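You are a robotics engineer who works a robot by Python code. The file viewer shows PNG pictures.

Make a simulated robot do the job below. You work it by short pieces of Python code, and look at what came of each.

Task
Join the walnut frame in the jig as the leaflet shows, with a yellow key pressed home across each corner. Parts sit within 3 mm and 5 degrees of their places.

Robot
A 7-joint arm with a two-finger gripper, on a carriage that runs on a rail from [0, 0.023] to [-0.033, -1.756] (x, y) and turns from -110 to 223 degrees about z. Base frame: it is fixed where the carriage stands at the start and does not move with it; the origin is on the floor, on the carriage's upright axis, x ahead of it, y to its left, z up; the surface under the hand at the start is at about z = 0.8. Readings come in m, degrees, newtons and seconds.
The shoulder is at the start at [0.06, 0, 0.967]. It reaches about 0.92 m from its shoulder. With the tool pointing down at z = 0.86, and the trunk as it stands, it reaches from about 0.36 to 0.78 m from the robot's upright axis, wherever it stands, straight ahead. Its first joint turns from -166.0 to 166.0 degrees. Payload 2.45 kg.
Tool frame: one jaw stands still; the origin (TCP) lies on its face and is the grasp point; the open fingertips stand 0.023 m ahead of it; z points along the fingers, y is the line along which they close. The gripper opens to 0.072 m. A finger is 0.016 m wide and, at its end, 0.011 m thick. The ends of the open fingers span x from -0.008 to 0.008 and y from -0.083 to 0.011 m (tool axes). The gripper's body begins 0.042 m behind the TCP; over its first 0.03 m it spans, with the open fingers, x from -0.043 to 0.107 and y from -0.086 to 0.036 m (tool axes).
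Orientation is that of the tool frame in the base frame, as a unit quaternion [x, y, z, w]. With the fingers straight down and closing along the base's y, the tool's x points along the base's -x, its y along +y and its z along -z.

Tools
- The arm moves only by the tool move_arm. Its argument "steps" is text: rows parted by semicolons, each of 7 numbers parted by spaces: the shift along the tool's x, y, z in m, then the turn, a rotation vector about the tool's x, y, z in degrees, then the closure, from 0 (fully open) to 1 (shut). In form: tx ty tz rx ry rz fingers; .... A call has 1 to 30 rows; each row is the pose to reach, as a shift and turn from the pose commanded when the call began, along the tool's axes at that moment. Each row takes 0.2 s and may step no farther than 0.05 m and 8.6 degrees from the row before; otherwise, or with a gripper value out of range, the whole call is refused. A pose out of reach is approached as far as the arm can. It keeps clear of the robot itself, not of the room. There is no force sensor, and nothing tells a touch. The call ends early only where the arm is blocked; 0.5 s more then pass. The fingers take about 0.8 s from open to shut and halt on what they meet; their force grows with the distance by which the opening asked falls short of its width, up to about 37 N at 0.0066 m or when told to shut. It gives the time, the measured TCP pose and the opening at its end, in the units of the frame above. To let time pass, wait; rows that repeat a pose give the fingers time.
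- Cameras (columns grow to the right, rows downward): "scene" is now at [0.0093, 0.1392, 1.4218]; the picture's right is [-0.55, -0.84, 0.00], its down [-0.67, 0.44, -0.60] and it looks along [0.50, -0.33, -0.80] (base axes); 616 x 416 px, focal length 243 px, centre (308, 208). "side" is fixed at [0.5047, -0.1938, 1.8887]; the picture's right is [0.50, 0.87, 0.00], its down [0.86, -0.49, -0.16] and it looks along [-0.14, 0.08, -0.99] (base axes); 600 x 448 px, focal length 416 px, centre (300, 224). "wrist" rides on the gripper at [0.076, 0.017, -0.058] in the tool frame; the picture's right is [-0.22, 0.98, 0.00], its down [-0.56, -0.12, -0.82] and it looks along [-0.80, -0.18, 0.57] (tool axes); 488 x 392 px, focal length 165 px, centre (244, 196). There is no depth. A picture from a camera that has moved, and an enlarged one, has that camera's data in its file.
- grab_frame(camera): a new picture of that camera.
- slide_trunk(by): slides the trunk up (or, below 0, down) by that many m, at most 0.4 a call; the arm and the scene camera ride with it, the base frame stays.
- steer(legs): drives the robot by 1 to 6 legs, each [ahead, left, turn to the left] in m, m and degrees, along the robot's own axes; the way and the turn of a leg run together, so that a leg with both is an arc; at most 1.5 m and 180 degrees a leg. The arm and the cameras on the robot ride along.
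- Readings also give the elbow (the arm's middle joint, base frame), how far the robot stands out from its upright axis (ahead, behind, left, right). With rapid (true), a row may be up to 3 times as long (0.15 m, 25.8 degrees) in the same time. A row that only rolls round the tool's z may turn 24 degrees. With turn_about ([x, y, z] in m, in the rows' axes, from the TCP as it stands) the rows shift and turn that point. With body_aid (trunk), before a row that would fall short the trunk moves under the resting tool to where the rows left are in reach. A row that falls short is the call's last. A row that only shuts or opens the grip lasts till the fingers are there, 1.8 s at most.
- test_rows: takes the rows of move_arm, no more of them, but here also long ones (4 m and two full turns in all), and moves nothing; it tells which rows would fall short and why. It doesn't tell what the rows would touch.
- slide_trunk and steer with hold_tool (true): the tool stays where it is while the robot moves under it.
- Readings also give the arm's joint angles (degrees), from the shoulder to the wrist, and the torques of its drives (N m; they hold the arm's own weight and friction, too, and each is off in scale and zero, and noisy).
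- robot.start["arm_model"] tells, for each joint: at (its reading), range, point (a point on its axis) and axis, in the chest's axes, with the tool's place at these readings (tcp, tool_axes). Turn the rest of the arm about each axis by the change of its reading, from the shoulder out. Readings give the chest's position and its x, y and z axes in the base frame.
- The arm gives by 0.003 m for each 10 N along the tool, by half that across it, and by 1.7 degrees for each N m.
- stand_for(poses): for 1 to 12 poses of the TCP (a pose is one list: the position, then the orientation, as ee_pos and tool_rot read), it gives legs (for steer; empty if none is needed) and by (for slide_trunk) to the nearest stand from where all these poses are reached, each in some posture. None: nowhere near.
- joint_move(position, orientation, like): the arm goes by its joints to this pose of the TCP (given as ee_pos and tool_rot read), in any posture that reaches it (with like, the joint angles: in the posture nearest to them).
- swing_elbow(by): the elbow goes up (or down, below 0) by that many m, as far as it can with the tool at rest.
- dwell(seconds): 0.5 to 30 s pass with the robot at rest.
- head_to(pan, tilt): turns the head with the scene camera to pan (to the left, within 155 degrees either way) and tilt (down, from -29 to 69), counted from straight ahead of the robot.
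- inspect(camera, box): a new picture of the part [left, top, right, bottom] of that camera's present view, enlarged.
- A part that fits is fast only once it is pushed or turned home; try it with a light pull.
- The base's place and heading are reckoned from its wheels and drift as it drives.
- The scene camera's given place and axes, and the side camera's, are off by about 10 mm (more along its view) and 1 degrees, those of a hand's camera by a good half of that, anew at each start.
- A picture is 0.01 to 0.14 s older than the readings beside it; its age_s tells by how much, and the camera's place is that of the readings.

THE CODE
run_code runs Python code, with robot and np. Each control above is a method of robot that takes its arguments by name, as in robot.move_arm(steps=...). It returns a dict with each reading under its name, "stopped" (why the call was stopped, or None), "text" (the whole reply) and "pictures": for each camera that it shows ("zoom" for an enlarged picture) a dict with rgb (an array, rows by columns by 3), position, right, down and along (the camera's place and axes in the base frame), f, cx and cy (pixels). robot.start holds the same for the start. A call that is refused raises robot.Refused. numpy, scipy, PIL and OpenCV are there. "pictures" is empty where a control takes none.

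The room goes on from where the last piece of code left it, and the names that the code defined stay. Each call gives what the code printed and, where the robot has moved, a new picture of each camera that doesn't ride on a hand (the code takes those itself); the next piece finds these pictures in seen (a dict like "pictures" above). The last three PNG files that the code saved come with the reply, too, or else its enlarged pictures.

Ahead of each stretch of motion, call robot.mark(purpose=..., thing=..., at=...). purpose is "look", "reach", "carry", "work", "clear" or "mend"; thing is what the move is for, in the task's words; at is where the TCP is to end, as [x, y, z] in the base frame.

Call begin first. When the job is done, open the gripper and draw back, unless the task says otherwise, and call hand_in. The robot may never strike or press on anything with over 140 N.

Request:
begin()

```text
The code runs in /workdir/runs/start0.
t: 0.0
ee_pos: [0.4555, -0.0508, 1.0645]
tool_rot: [0.001, 1.0, 0.0, 0.0]
grip_width: 0.0721
joint angles: [14.5, 8.0, 8.1, 109.8, -21.6, 73.2, -26.3]
joint torques: [0.69, -16.71, -0.16, -8.66, -0.26, -0.2, -0.14]
elbow: [0.1524, -0.0176, 1.3627]
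trunk travel left (down, up): [-0.45, 0.14]
robot x, y, heading: [-0.0025, 0.003, -0.1]
stands out: [0.515, 0.228, 0.236, 1.969]
chest position: [0.0004, 0.0007, 0.968]
chest axes: [[1.0, 0.0, 0.0], [0.0, 1.0, 0.0], [0.0, 0.0, 1.0]]
head pan, tilt: [-33.3, 53.3]
at 0 s; pictures: scene, side
```

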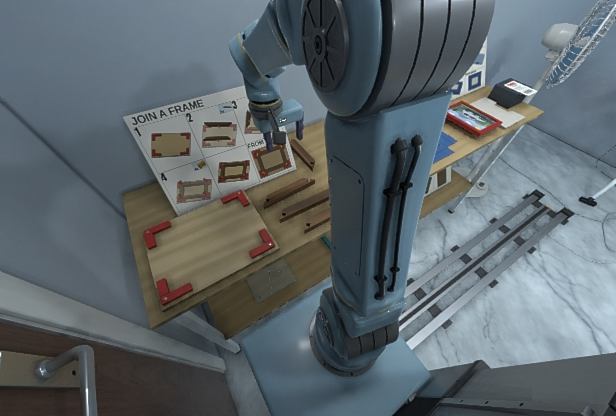

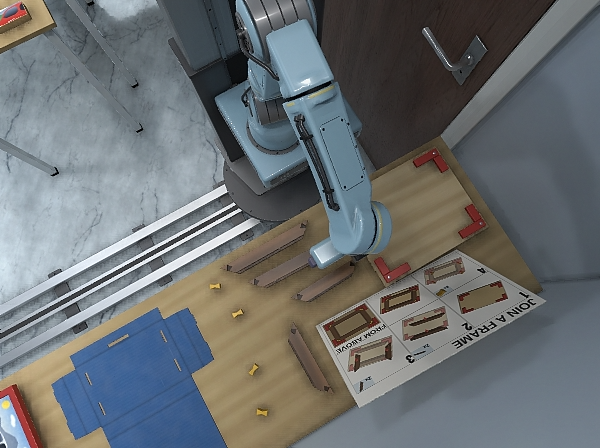

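```python
from PIL import Image
import json
print(robot.start.keys())
print(robot.start['arm_model'])
for k,v in robot.start['pictures'].items():
    print(k,{a:b for a,b in v.items() if a!='rgb'})
def save(p,name):
    Image.fromarray(p['rgb']).save(name)
r=robot.inspect(camera='scene',box=[115,80,305,220]); save(r['pictures']['zoom'],'a.png'); print(r['pictures']['zoom']['rgb'].shape)
r=robot.inspect(camera='side',box=[310,240,550,420]); Image.fromarray(r['pictures']['zoom']['rgb']).rotate(180).save('b.png')
r=robot.inspect(camera='side',box=[190,200,390,430]); save(r['pictures']['zoom'],'c.png')
```

```text
dict_keys(['stopped', 'text', 't', 'ee_pos', 'tool_rot', 'grip_width', 'joint angles', 'joint torques', 'elbow', 'trunk travel left (down, up)', 'robot x, y, heading', 'stands out', 'chest position', 'chest axes', 'head pan, tilt', 'pictures', 'arm_model'])
{'at': [14.51, 8.04, 8.11, 109.84, -21.64, 73.22, -26.28], 'range': [[-164.0, 164.0], [-84.0, 118.0], [-147.0, 147.0], [2.0, 147.0], [-164.0, 164.0], [-164.0, 164.0], [-172.0, 172.0]], 'point': [[0.06, 0.0, -0.1684], [0.06, 0.0, 0.0], [0.0765, -0.0043, 0.1206], [0.1527, -0.0184, 0.3966], [0.2616, -0.0305, 0.3821], [0.4555, -0.0505, 0.2793], [0.4555, -0.0505, 0.2093]], 'axis': [[0.0, 0.0, -1.0], [0.2506, 0.9681, 0.0], [0.1355, -0.0351, 0.9902], [0.1129, 0.9934, 0.0197], [0.8799, -0.0907, -0.4664], [0.3835, 0.7766, -0.4999], [0.0003, 0.0002, -1.0]], 'slides': [False, False, False, False, False, False, False], 'tcp': [0.4556, -0.0504, 0.0977], 'tool_axes': [[-1.0, -0.0001, -0.0003], [-0.0001, 1.0, 0.0002], [0.0003, 0.0002, -1.0]]}
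scene {'position': array([0.0093, 0.1392, 1.4218]), 'right': array([-0.5484, -0.8362,  0.    ]), 'down': array([-0.6705,  0.4398, -0.5976]), 'along': array([ 0.4997, -0.3277, -0.8018]), 'f': 242.8, 'cx': 308.0, 'cy': 208.0, 'age_s': 0.112}
wrist {'position': array([ 0.3797, -0.033 ,  1.1229]), 'right': array([ 2.185e-01,  9.758e-01, -5.000e-04]), 'down': array([ 0.559 , -0.1247,  0.8197]), 'along': array([ 0.7998, -0.1794, -0.5727]), 'f': 164.8, 'cx': 244.0, 'cy': 196.0, 'age_s': 0.133}
side {'position': array([ 0.5047, -0.1938,  1.8887]), 'right': array([0.4984, 0.8669, 0.    ]), 'down': array([ 0.8551, -0.4916, -0.1645]), 'along': array([-0.1426,  0.082 , -0.9864]), 'f': 416.4, 'cx': 300.0, 'cy': 224.0, 'age_s': 0.131}
(416, 616, 3)
at 0 s; pictures: a.png, b.png, c.png
```

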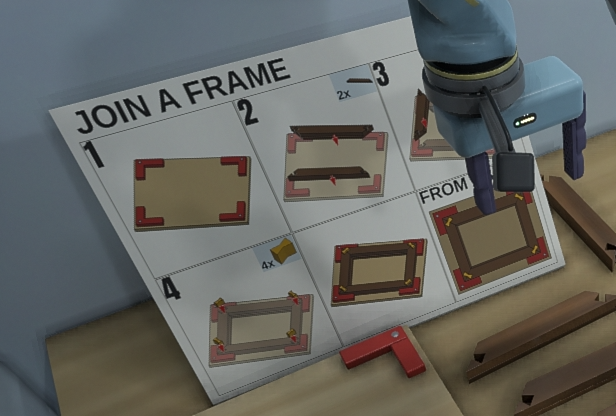

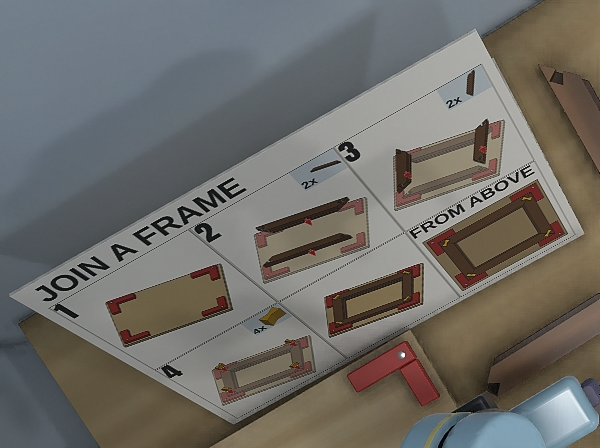

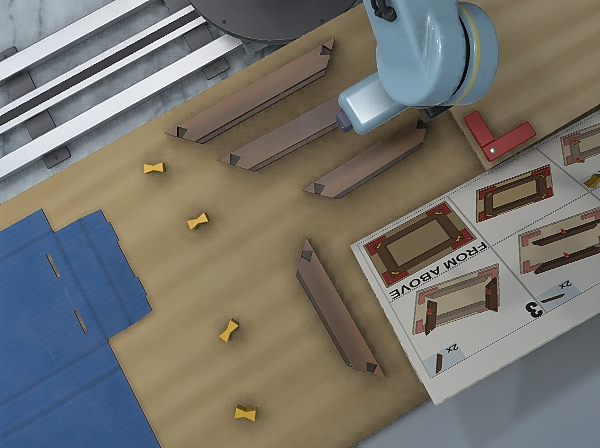

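```python
def z(cam,box,name,rot=0,scale=1):
    r=robot.inspect(camera=cam,box=box); p=r['pictures']['zoom']
    im=Image.fromarray(p['rgb'])
    if scale!=1: im=im.resize((int(im.width*scale),int(im.height*scale)),Image.LANCZOS)
    if rot: im=im.rotate(rot,expand=True)
    im.save(name); return p
p=z('side',[315,285,415,360],'a.png',180,1.6)
p=z('side',[380,255,480,330],'b.png',180,1.6)
r=robot.grab_frame(camera='wrist'); W0=r['pictures']['wrist']; Image.fromarray(W0['rgb']).resize((976,784),Image.LANCZOS).save('c.png')
```

```text
at 0 s; pictures: a.png, b.png, c.png
```

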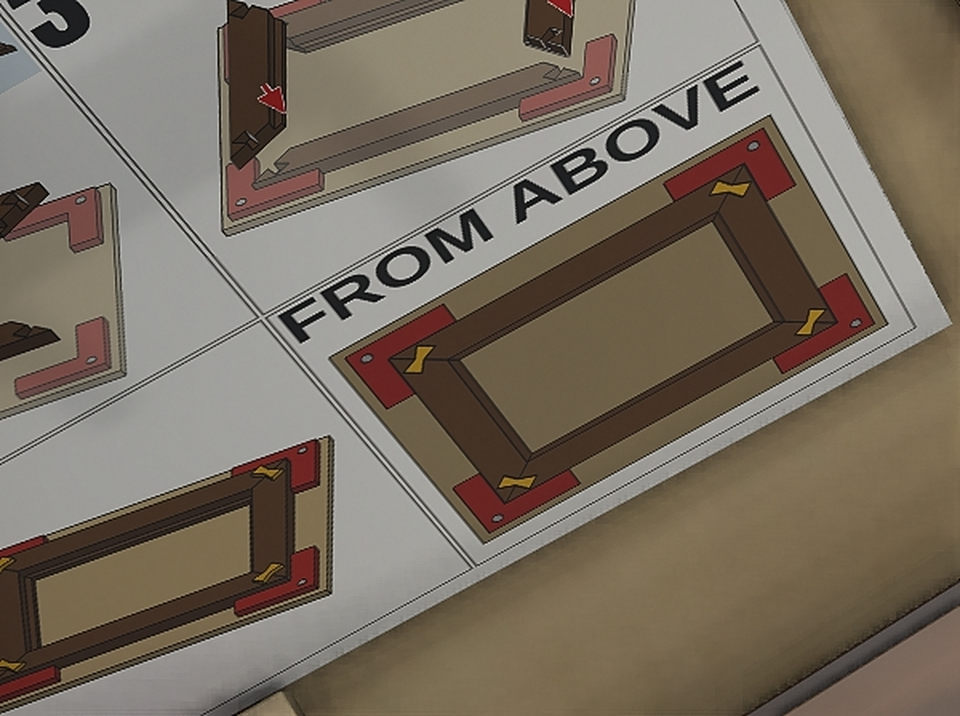

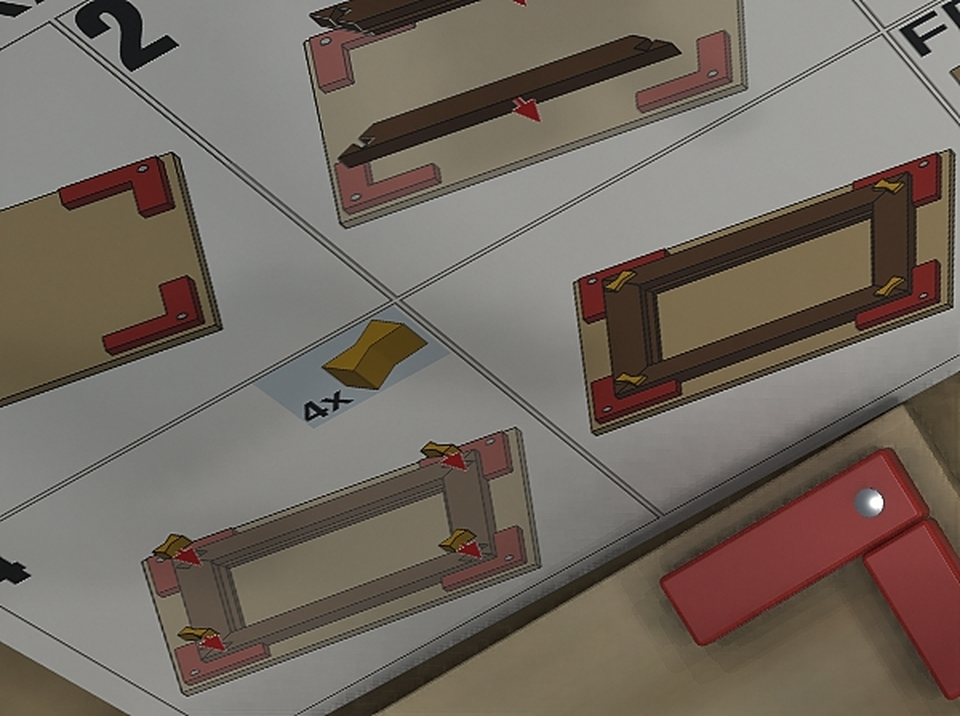

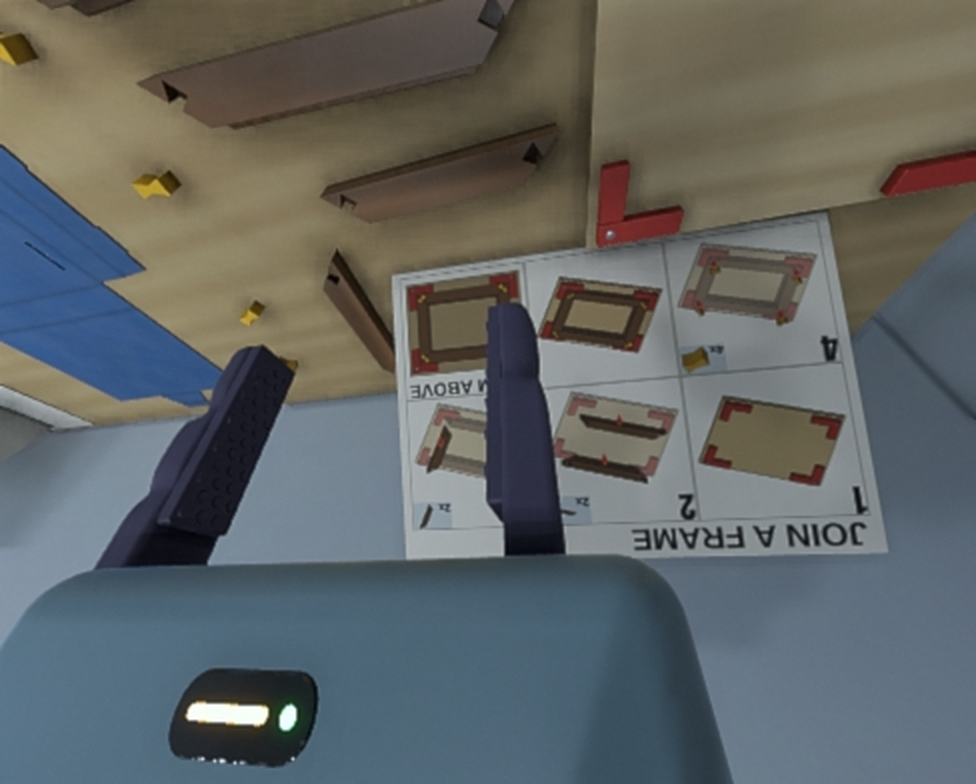

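```python
Z={}
Z['s1']=z('side',[215,215,315,290],'a.png',0,1.8)
Z['s2']=z('side',[270,235,370,310],'b.png',0,1.8)
Z['s3']=z('side',[240,320,340,395],'c.png',0,1.8)
for k in ['s1','s2','s3']: print({a:b for a,b in Z[k].items() if a!='rgb'},Z[k]['rgb'].shape)
```

```text
{'position': array([ 0.5047, -0.1938,  1.8887]), 'right': array([0.4984, 0.8669, 0.    ]), 'down': array([ 0.8551, -0.4916, -0.1645]), 'along': array([-0.1426,  0.082 , -0.9864]), 'f': 2487.3, 'cx': 509.1, 'cy': 53.8, 'age_s': 0.131} (448, 600, 3)
{'position': array([ 0.5047, -0.1938,  1.8887]), 'right': array([0.4984, 0.8669, 0.    ]), 'down': array([ 0.8551, -0.4916, -0.1645]), 'along': array([-0.1426,  0.082 , -0.9864]), 'f': 2487.3, 'cx': 180.5, 'cy': -65.7, 'age_s': 0.131} (448, 600, 3)
{'position': array([ 0.5047, -0.1938,  1.8887]), 'right': array([0.4984, 0.8669, 0.    ]), 'down': array([ 0.8551, -0.4916, -0.1645]), 'along': array([-0.1426,  0.082 , -0.9864]), 'f': 2487.3, 'cx': 359.7, 'cy': -573.4, 'age_s': 0.131} (448, 600, 3)
at 0 s; pictures: a.png, b.png, c.png
```

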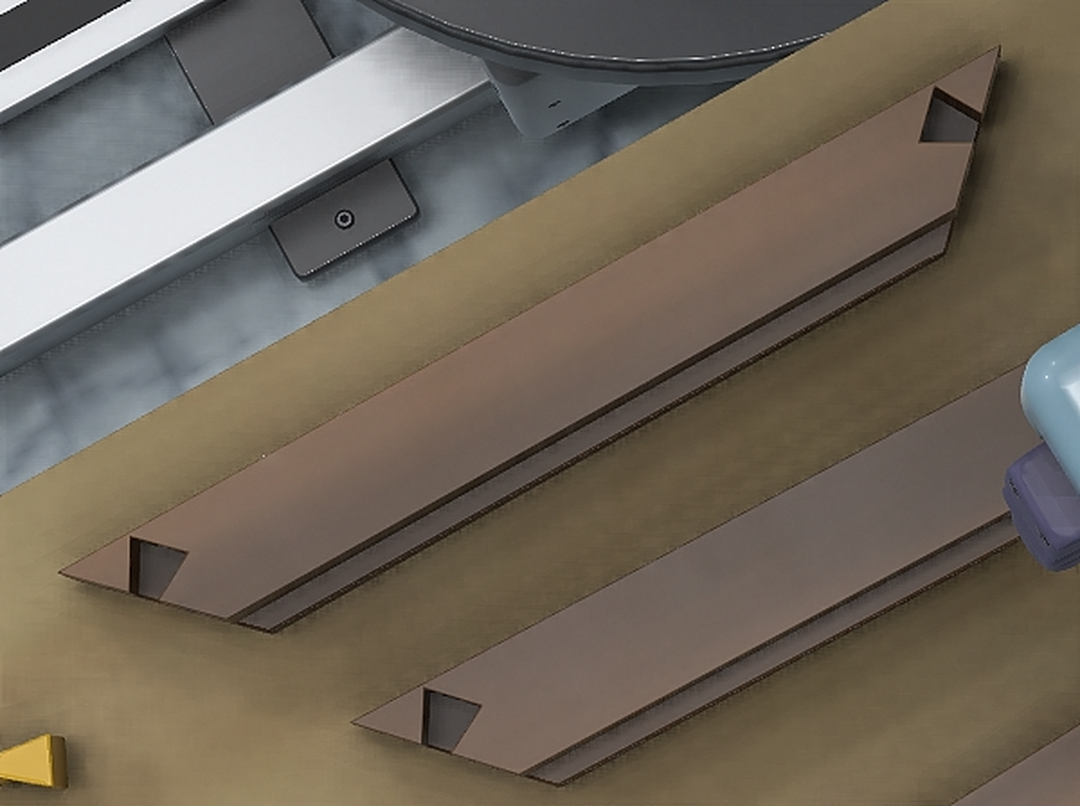

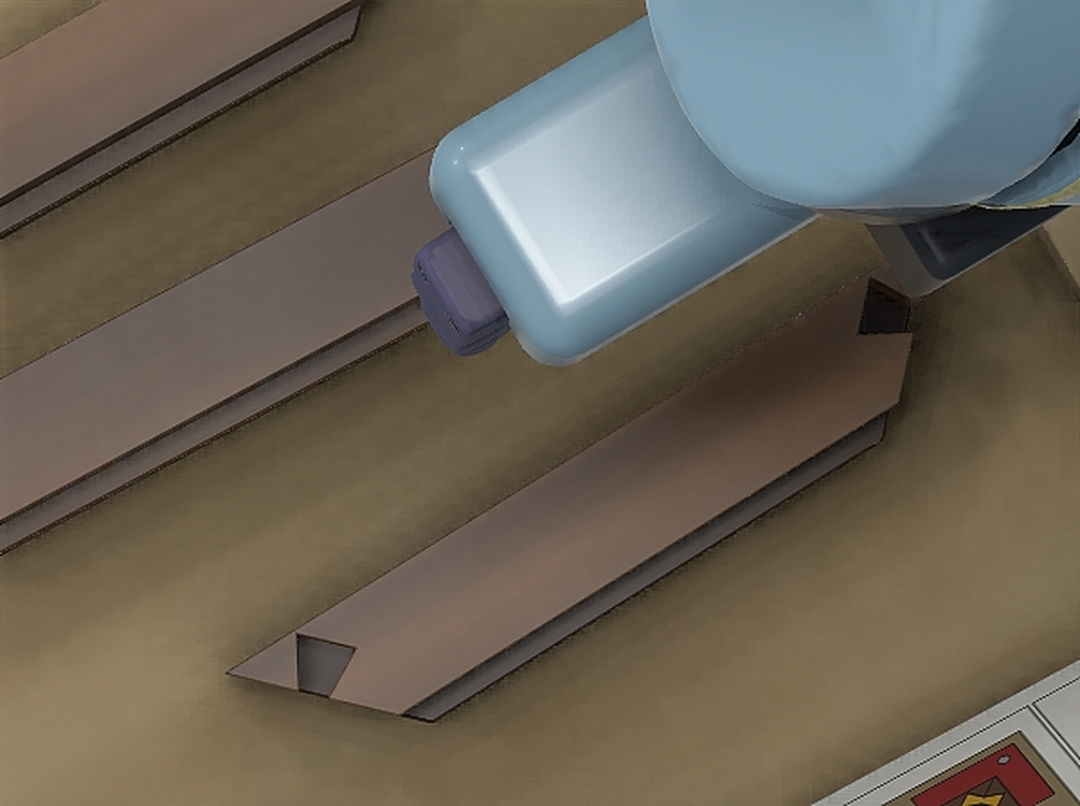

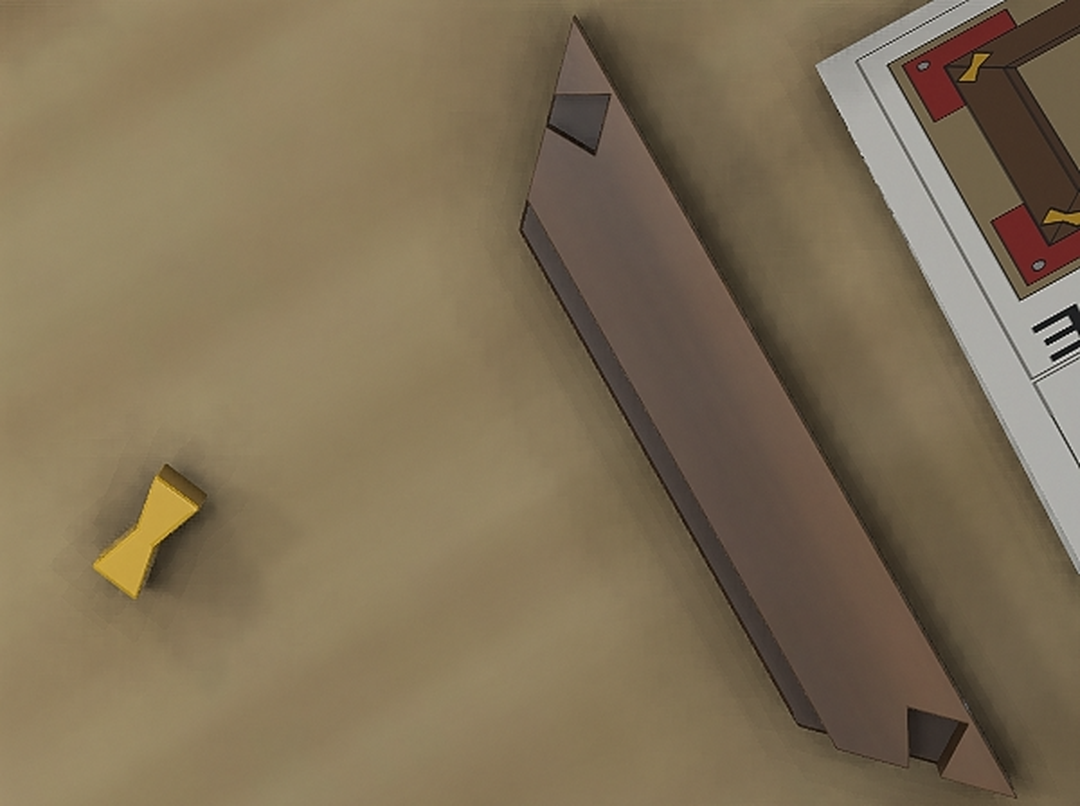

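```python
Z['h1']=z('scene',[245,160,348,230],'a.png',0,1.8)
Z['h2']=z('scene',[125,180,310,315],'b.png',0,1.8)
Z['s4']=z('side',[355,135,515,295],'c.png',0,1.8)
for k in ['h1','h2','s4']: print({a:b for a,b in Z[k].items() if a!='rgb'},Z[k]['rgb'].shape)
```

```text
{'position': array([0.0093, 0.1392, 1.4218]), 'right': array([-0.5484, -0.8362,  0.    ]), 'down': array([-0.6705,  0.4398, -0.5976]), 'along': array([ 0.4997, -0.3277, -0.8018]), 'f': 1443.0, 'cx': 376.3, 'cy': 285.3, 'age_s': 0.112} (416, 616, 3)
{'position': array([0.0093, 0.1392, 1.4218]), 'right': array([-0.5484, -0.8362,  0.    ]), 'down': array([-0.6705,  0.4398, -0.5976]), 'along': array([ 0.4997, -0.3277, -0.8018]), 'f': 748.2, 'cx': 586.9, 'cy': 86.3, 'age_s': 0.112} (416, 616, 3)
{'position': array([ 0.5047, -0.1938,  1.8887]), 'right': array([0.4984, 0.8669, 0.    ]), 'down': array([ 0.8551, -0.4916, -0.1645]), 'along': array([-0.1426,  0.082 , -0.9864]), 'f': 1165.9, 'cx': -78.0, 'cy': 249.2, 'age_s': 0.131} (448, 600, 3)
at 0 s; pictures: a.png, b.png, c.png
```

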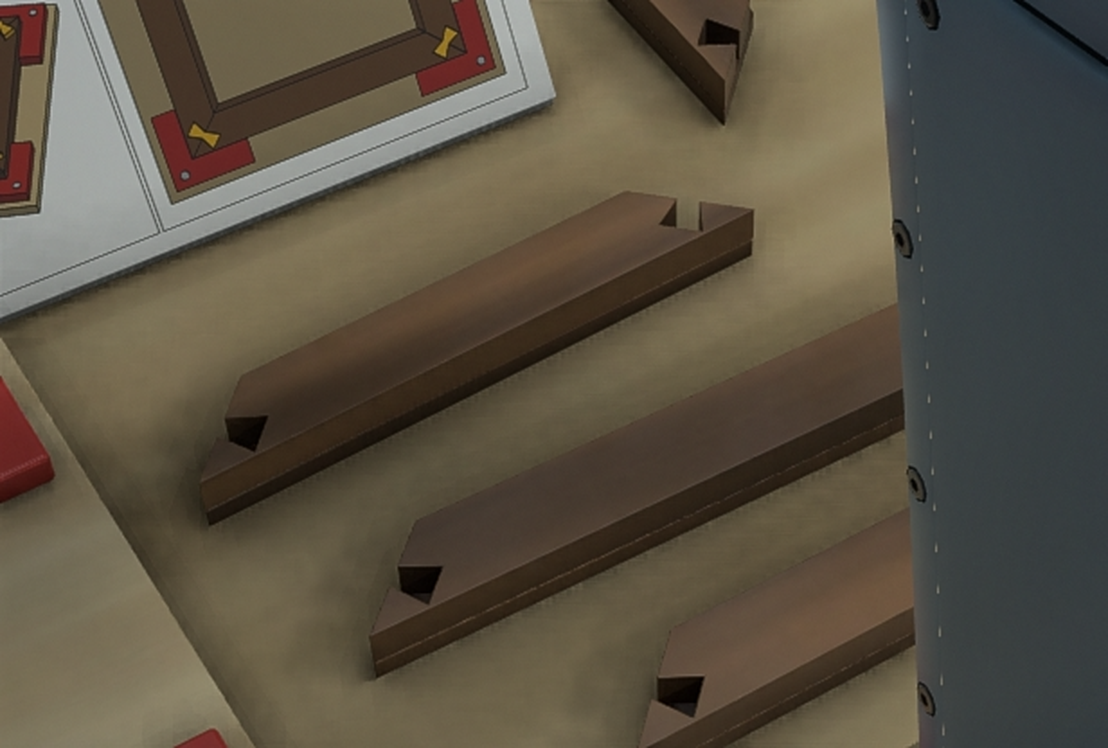

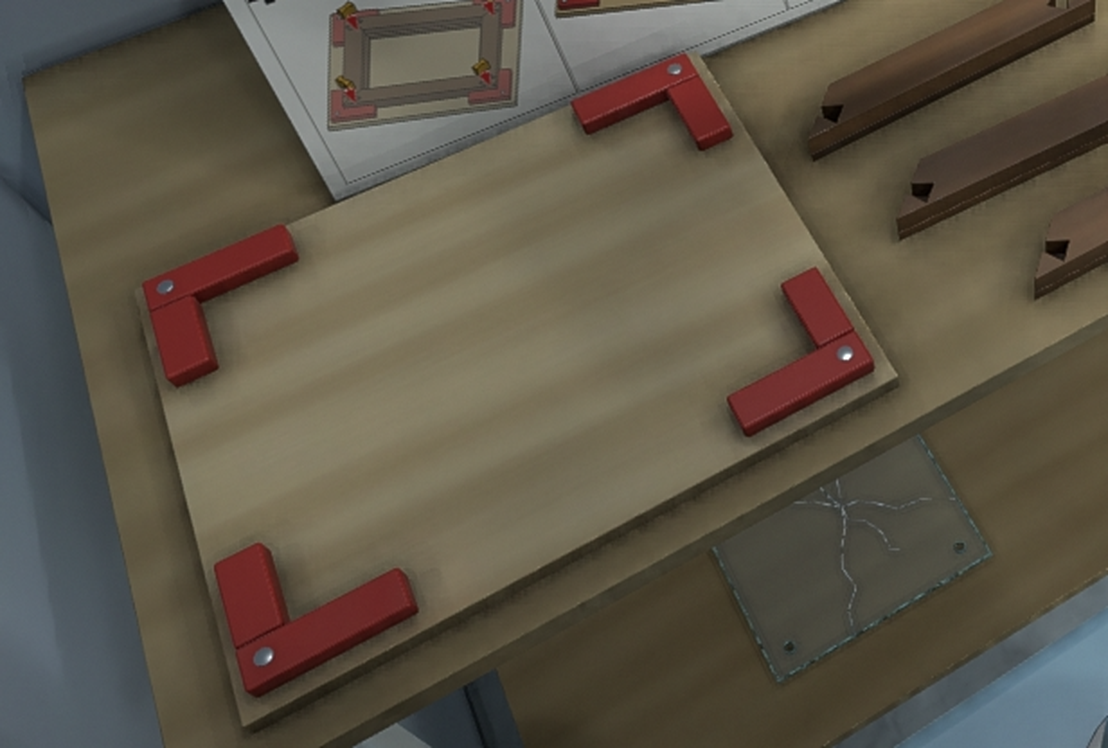

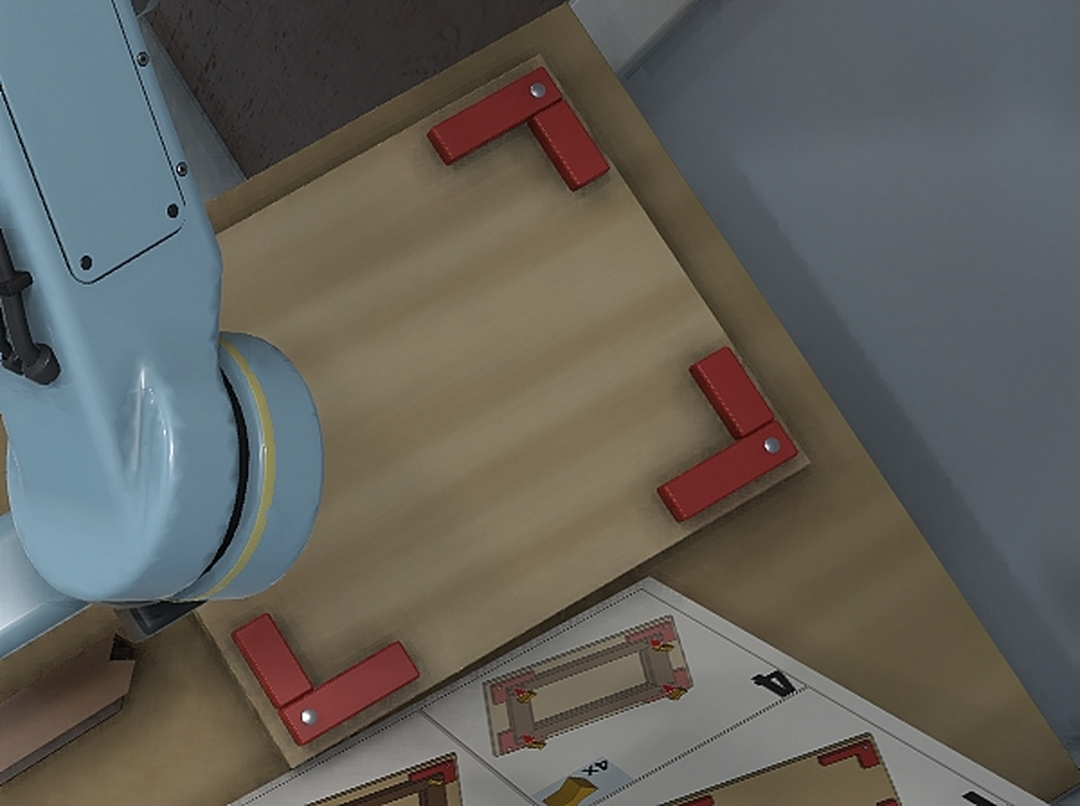

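```python
from scipy.spatial.transform import Rotation as Rot
import cv2
np.set_printoptions(precision=4,suppress=True,linewidth=160)
def ray(p,u,v):
    d=p['along']+p['right']*(u-p['cx'])/p['f']+p['down']*(v-p['cy'])/p['f']
    return d/np.linalg.norm(d)
def onz(p,u,v,zz):
    d=ray(p,u,v); return p['position']+d*(zz-p['position'][2])/d[2]
def proj(p,X):
    X=np.asarray(X,float)-p['position']
    return np.stack([p['cx']+p['f']*(X@p['right'])/(X@p['along']),p['cy']+p['f']*(X@p['down'])/(X@p['along'])],-1)
def tri(obs):
    A=np.zeros((3,3));b=np.zeros(3)
    for p,u,v in obs:
        d=ray(p,u,v);M=np.eye(3)-np.outer(d,d);A+=M;b+=M@p['position']
    X=np.linalg.solve(A,b)
    return X,[np.linalg.norm(np.cross(X-p['position'],ray(p,u,v))) for p,u,v in obs]
s=1.8
print('screws')
for a,b in [((538,90),(263,657)),((771,445),(165,288)),((309,717),(674,69))]:
    print(tri([(Z['s4'],a[0]/s,a[1]/s),(Z['h2'],b[0]/s,b[1]/s)]))
print(tri([(Z['s2'],226/s,673/s),(Z['h1'],753/s,210/s)]))
for nm,k,pts in [('L1','s1',[(59,573),(1000,46),(235,620),(958,209),(272,631),(945,254)]),('L2','s1',[(352,722),(528,773),(560,785)]),('S1','s2',[(226,673),(403,714),(900,401)]),('S2','s3',[(574,16),(1016,797),(528,202),(836,747)])]:
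    print(nm,[onz(Z[k],u/s,v/s,0.82) for u,v in pts])
S0=robot.start['pictures']['side']
for u,v in [(215.5,286),(238,313),(254,369),(262,412)]: print('key',onz(S0,u,v,0.815))
```

```text
screws
(array([0.3596, 0.3312, 0.7873]), [np.float64(0.011269118886747543), np.float64(0.011269118886747566)])
(array([0.5869, 0.3267, 0.7923]), [np.float64(0.009063021605799679), np.float64(0.009063021605799545)])
(array([0.5874, 0.0356, 0.7862]), [np.float64(0.005705801120696271), np.float64(0.005705801120696231)])
(array([ 0.5033, -0.2182,  0.7769]), [np.float64(0.002305527393424712), np.float64(0.0023055273934246326)])
L1 [array([ 0.3481, -0.3389,  0.82  ]), array([ 0.3495, -0.0812,  0.82  ]), array([ 0.3787, -0.3079,  0.82  ]), array([ 0.379 , -0.1099,  0.82  ]), array([ 0.3854, -0.3015,  0.82  ]), array([ 0.3869, -0.1181,  0.82  ])]
L2 [array([ 0.4136, -0.2954,  0.82  ]), array([ 0.4448, -0.2651,  0.82  ]), array([ 0.451 , -0.2599,  0.82  ])]
S1 [array([ 0.5021, -0.2191,  0.82  ]), array([ 0.531 , -0.1878,  0.82  ]), array([ 0.5266, -0.0489,  0.82  ])]
S2 [array([ 0.5562, -0.2431,  0.82  ]), array([ 0.756, -0.242,  0.82 ]), array([ 0.5874, -0.2732,  0.82  ]), array([ 0.7264, -0.2719,  0.82  ])]
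key [ 0.381  -0.3713  0.815 ]
key [ 0.4689 -0.3537  0.815 ]
key [ 0.6077 -0.3841  0.815 ]
key [ 0.7051 -0.4156  0.815 ]
at 0 s; pictures: none, as the robot has not moved
```

```python
import time, os, pickle
SZ={'scene':(616,416),'side':(600,448),'wrist':(488,392)}
def mosaic(cam,k=4,region=None):
    # high-res picture of a camera's view, k times enlarged; continuous pixel coords (pixel i spans i..i+1)
    W,H=SZ[cam]
    base=robot.grab_frame(camera=cam); b=base['pictures'][cam]
    x0,y0,x1,y1=region or (0,0,W,H)
    tw,th=W/k,H/k
    nx=int(np.ceil((x1-x0)/tw-1e-6)); ny=int(np.ceil((y1-y0)/th-1e-6))
    out=np.zeros((int(round((y1-y0)*k)),int(round((x1-x0)*k)),3),np.uint8)
    F=b['f']*k; CX=(b['cx']-x0)*k; CY=(b['cy']-y0)*k
    for j in range(ny):
        for i in range(nx):
            l=min(x0+i*tw,W-tw); t=min(y0+j*th,H-th)
            p=robot.inspect(camera=cam,box=[l,t,l+tw,t+th])['pictures']['zoom']
            sc=F/p['f']
            M=np.array([[sc,0,CX-0.5-sc*(p['cx']-0.5)],[0,sc,CY-0.5-sc*(p['cy']-0.5)]])
            w=cv2.warpAffine(p['rgb'],M,(out.shape[1],out.shape[0]),flags=cv2.INTER_LINEAR,borderMode=cv2.BORDER_REPLICATE)
            m=cv2.warpAffine(np.ones(p['rgb'].shape[:2],np.uint8),M,(out.shape[1],out.shape[0]),flags=cv2.INTER_NEAREST)>0
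            out[m]=w[m]
    d={a:b[a] for a in ['position','right','down','along']}
    d.update(rgb=out,f=F,cx=CX,cy=CY,cam=cam,ee=np.array(base.get('ee_pos',[0,0,0])),q=np.array(base.get('tool_rot',[0,0,0,1])))
    return d,base
t0=time.time()
M={}
M['w0'],base=mosaic('wrist',4)
print(time.time()-t0, base.keys(), base['text'])
Image.fromarray(M['w0']['rgb']).save('a.png')
```

```text
9.76567006111145 dict_keys(['stopped', 'text', 'taken', 'pictures']) taken
at 0 s; pictures: a.png
```

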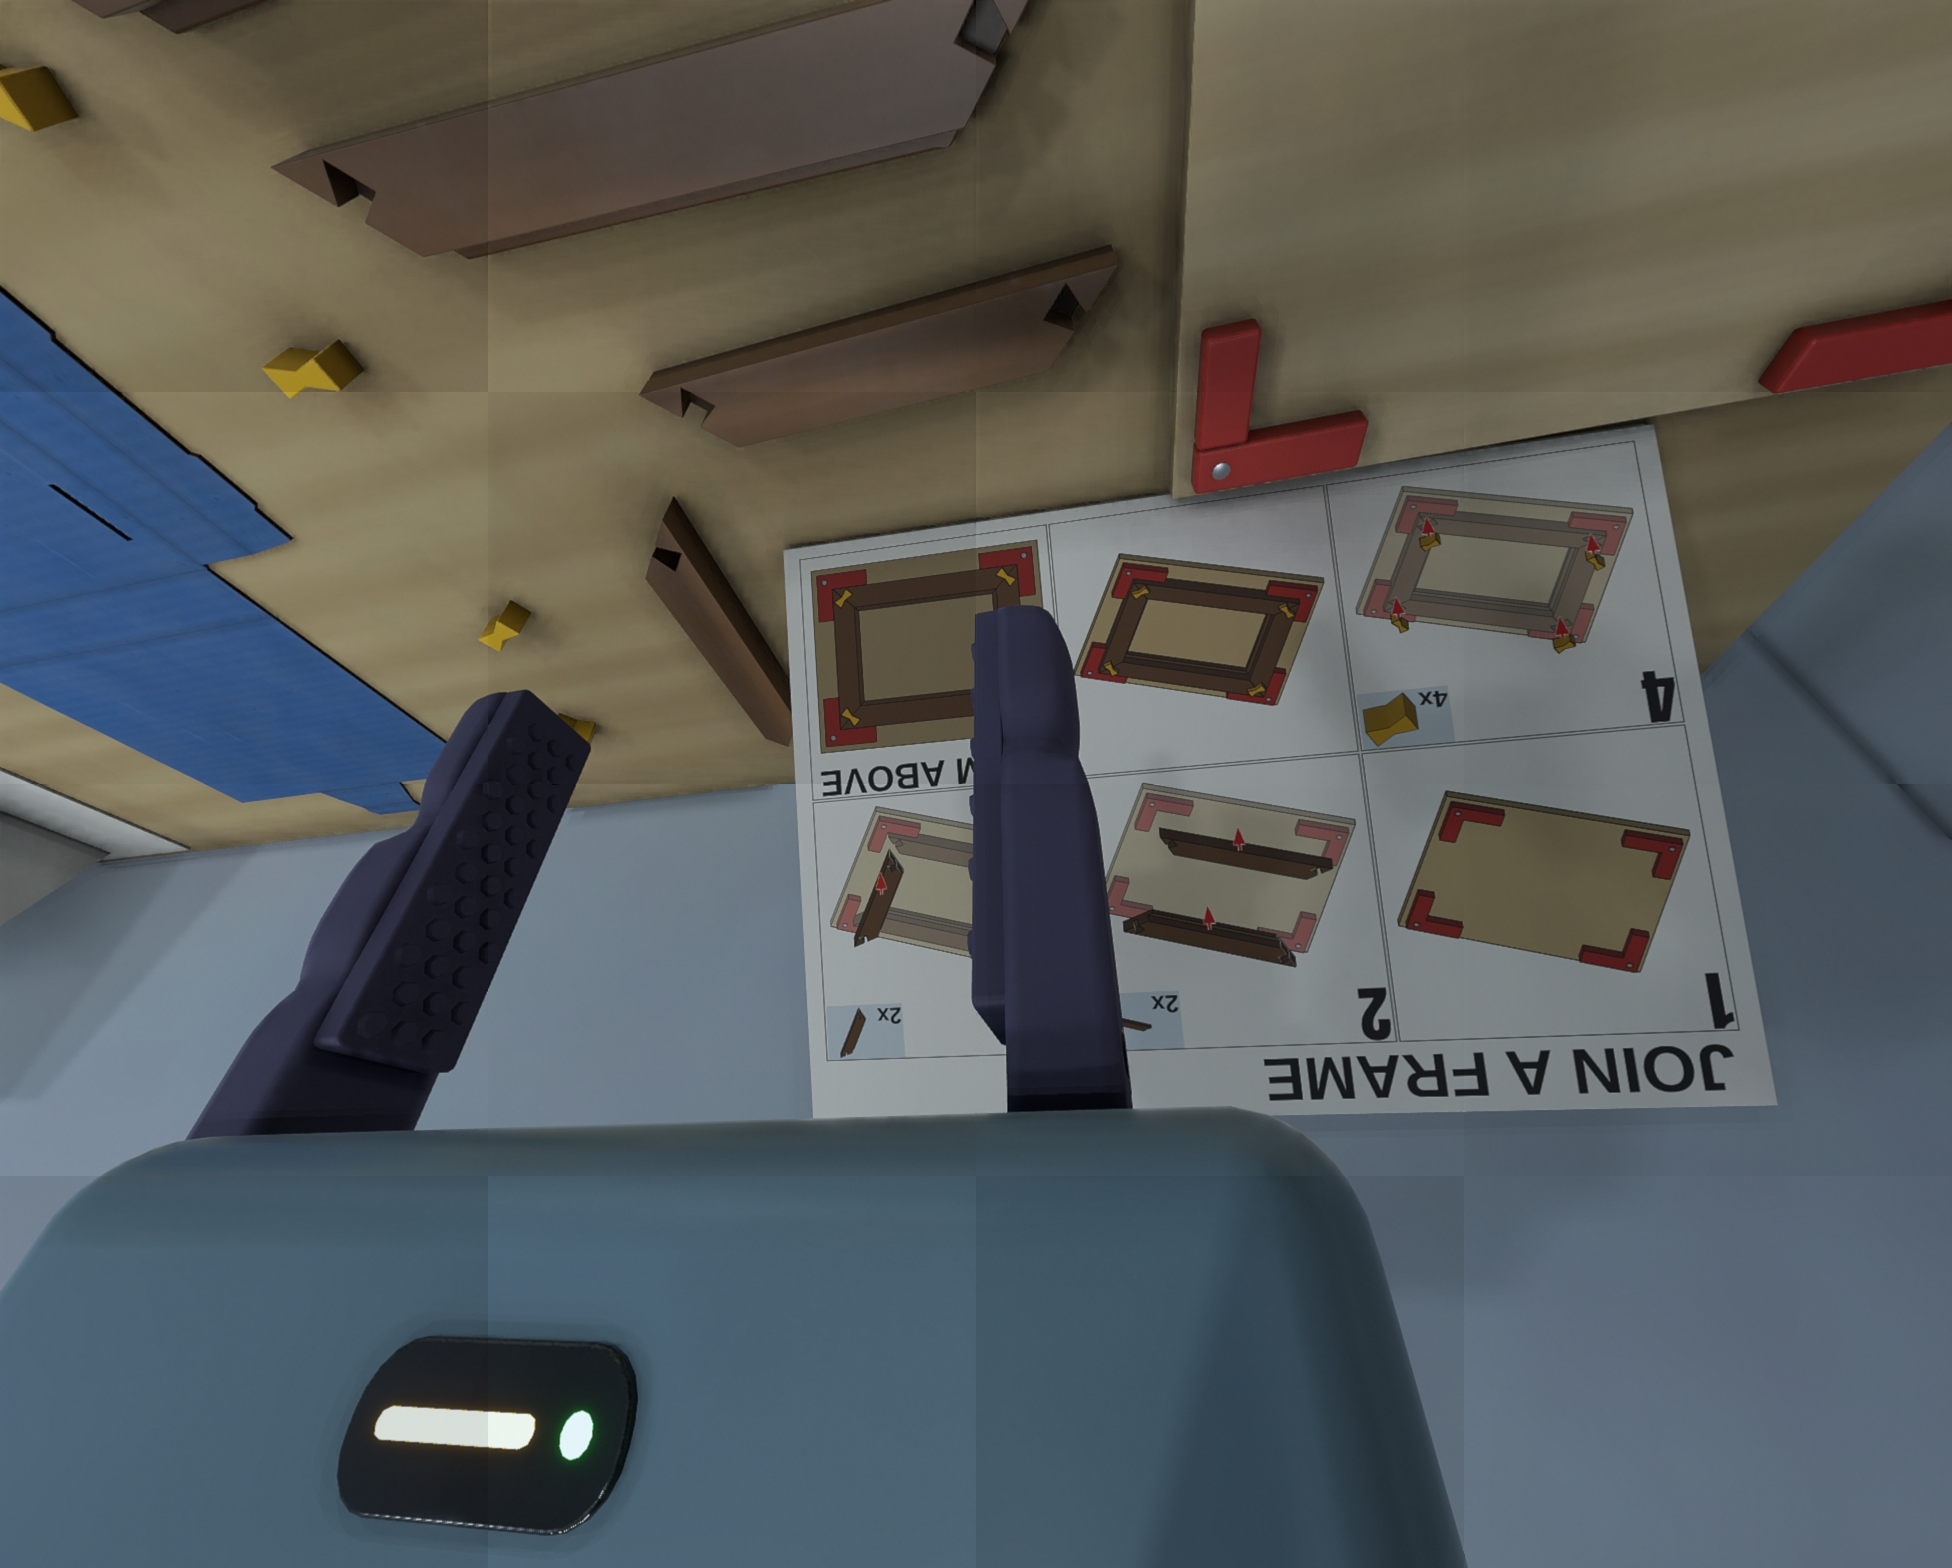

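```python
M['w0']['ee']=np.array(robot.start['ee_pos']); M['w0']['q']=np.array(robot.start['tool_rot'])
M['s0'],_=mosaic('side',6,(190,130,560,448))
M['h0'],_=mosaic('scene',6,(115,60,345,320))
Image.fromarray(M['s0']['rgb']).save('a.png');Image.fromarray(M['h0']['rgb']).save('b.png')
print(M['s0']['rgb'].shape,M['h0']['rgb'].shape)
```

```text
(1908, 2220, 3) (1560, 1380, 3)
at 0 s; pictures: b.png
```

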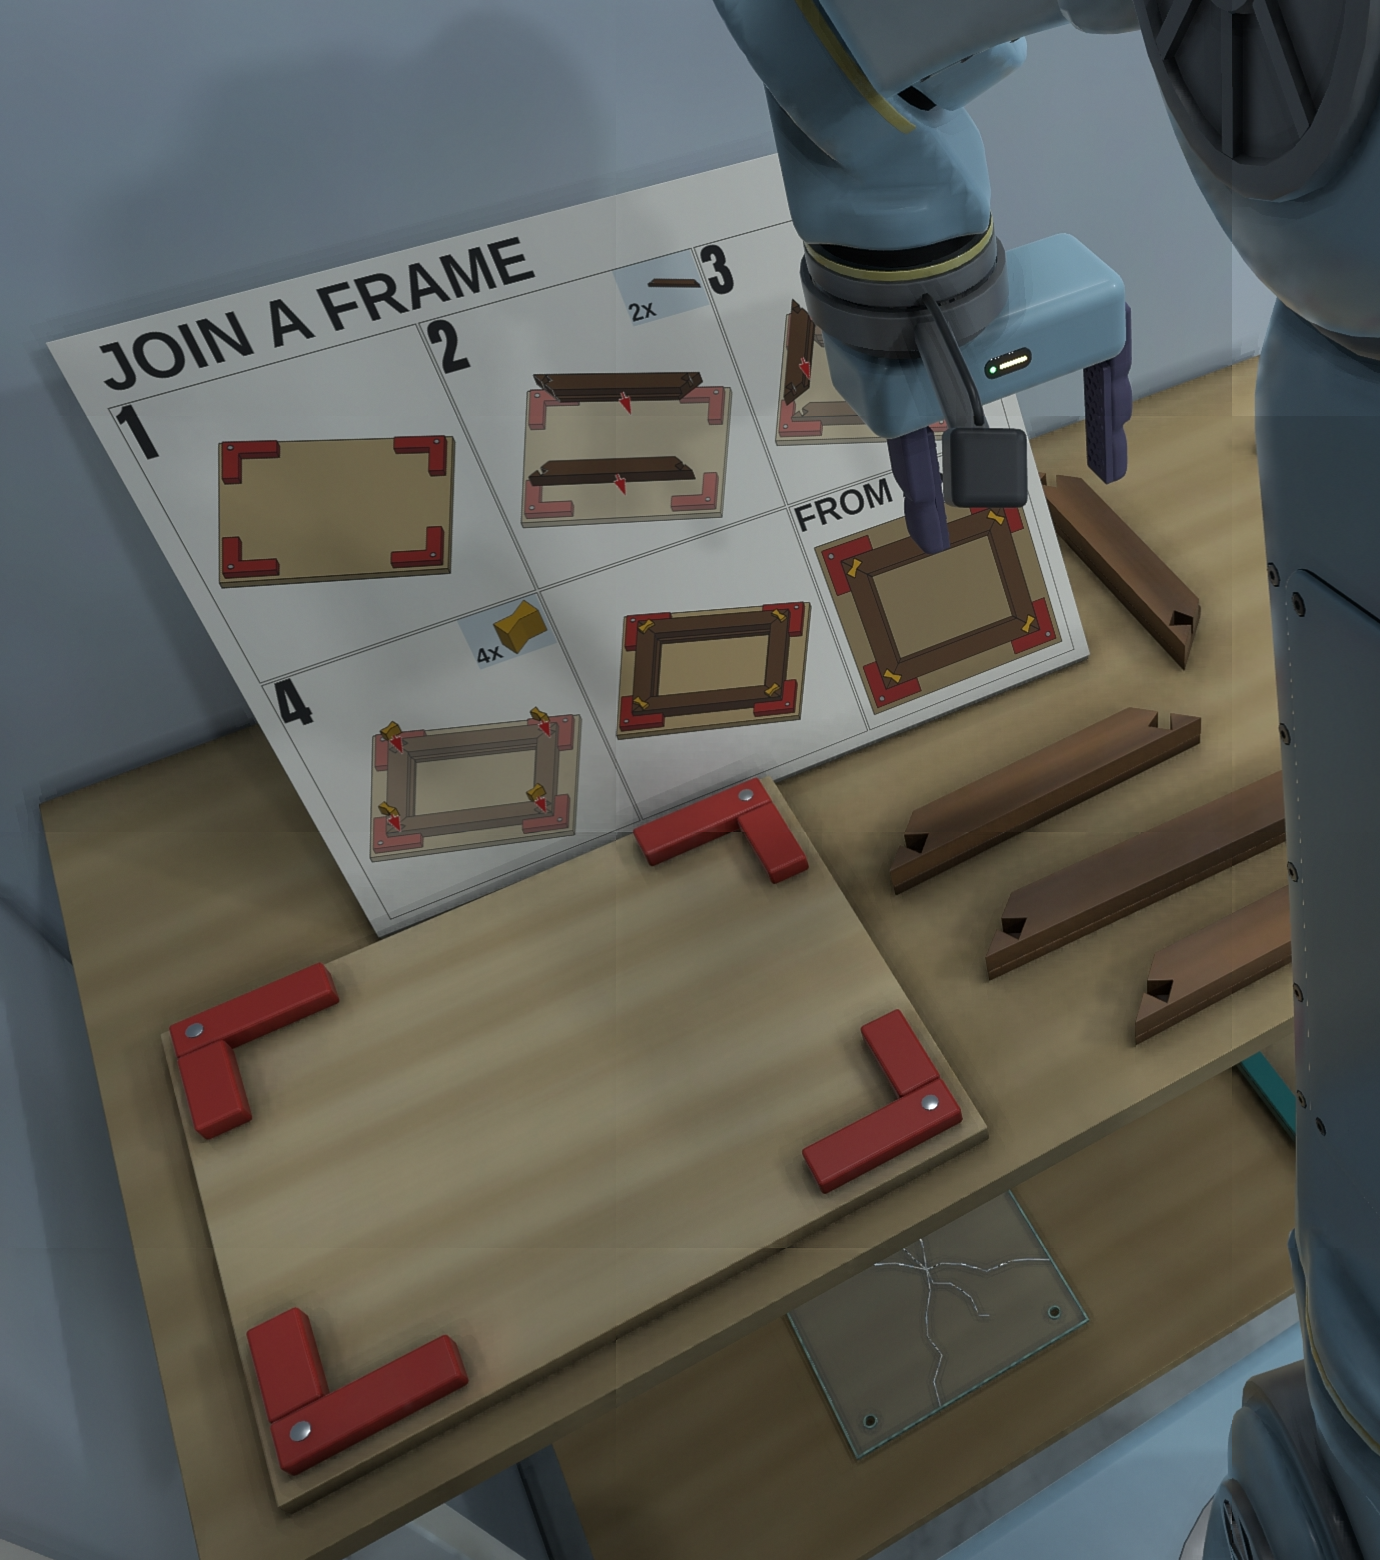

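```python
print(os.getcwd())
def crop(p,box,name,sc=1,grid=None):
    im=Image.fromarray(p['rgb']).crop(box)
    if sc!=1: im=im.resize((int(im.width*sc),int(im.height*sc)),Image.BICUBIC)
    im.save(name)
crop(M['s0'],(0,400,1300,1908),'a.png'); crop(M['s0'],(700,0,2220,1750),'b.png')
```

```text
/workdir/runs/start0
at 0 s; pictures: a.png, b.png
```

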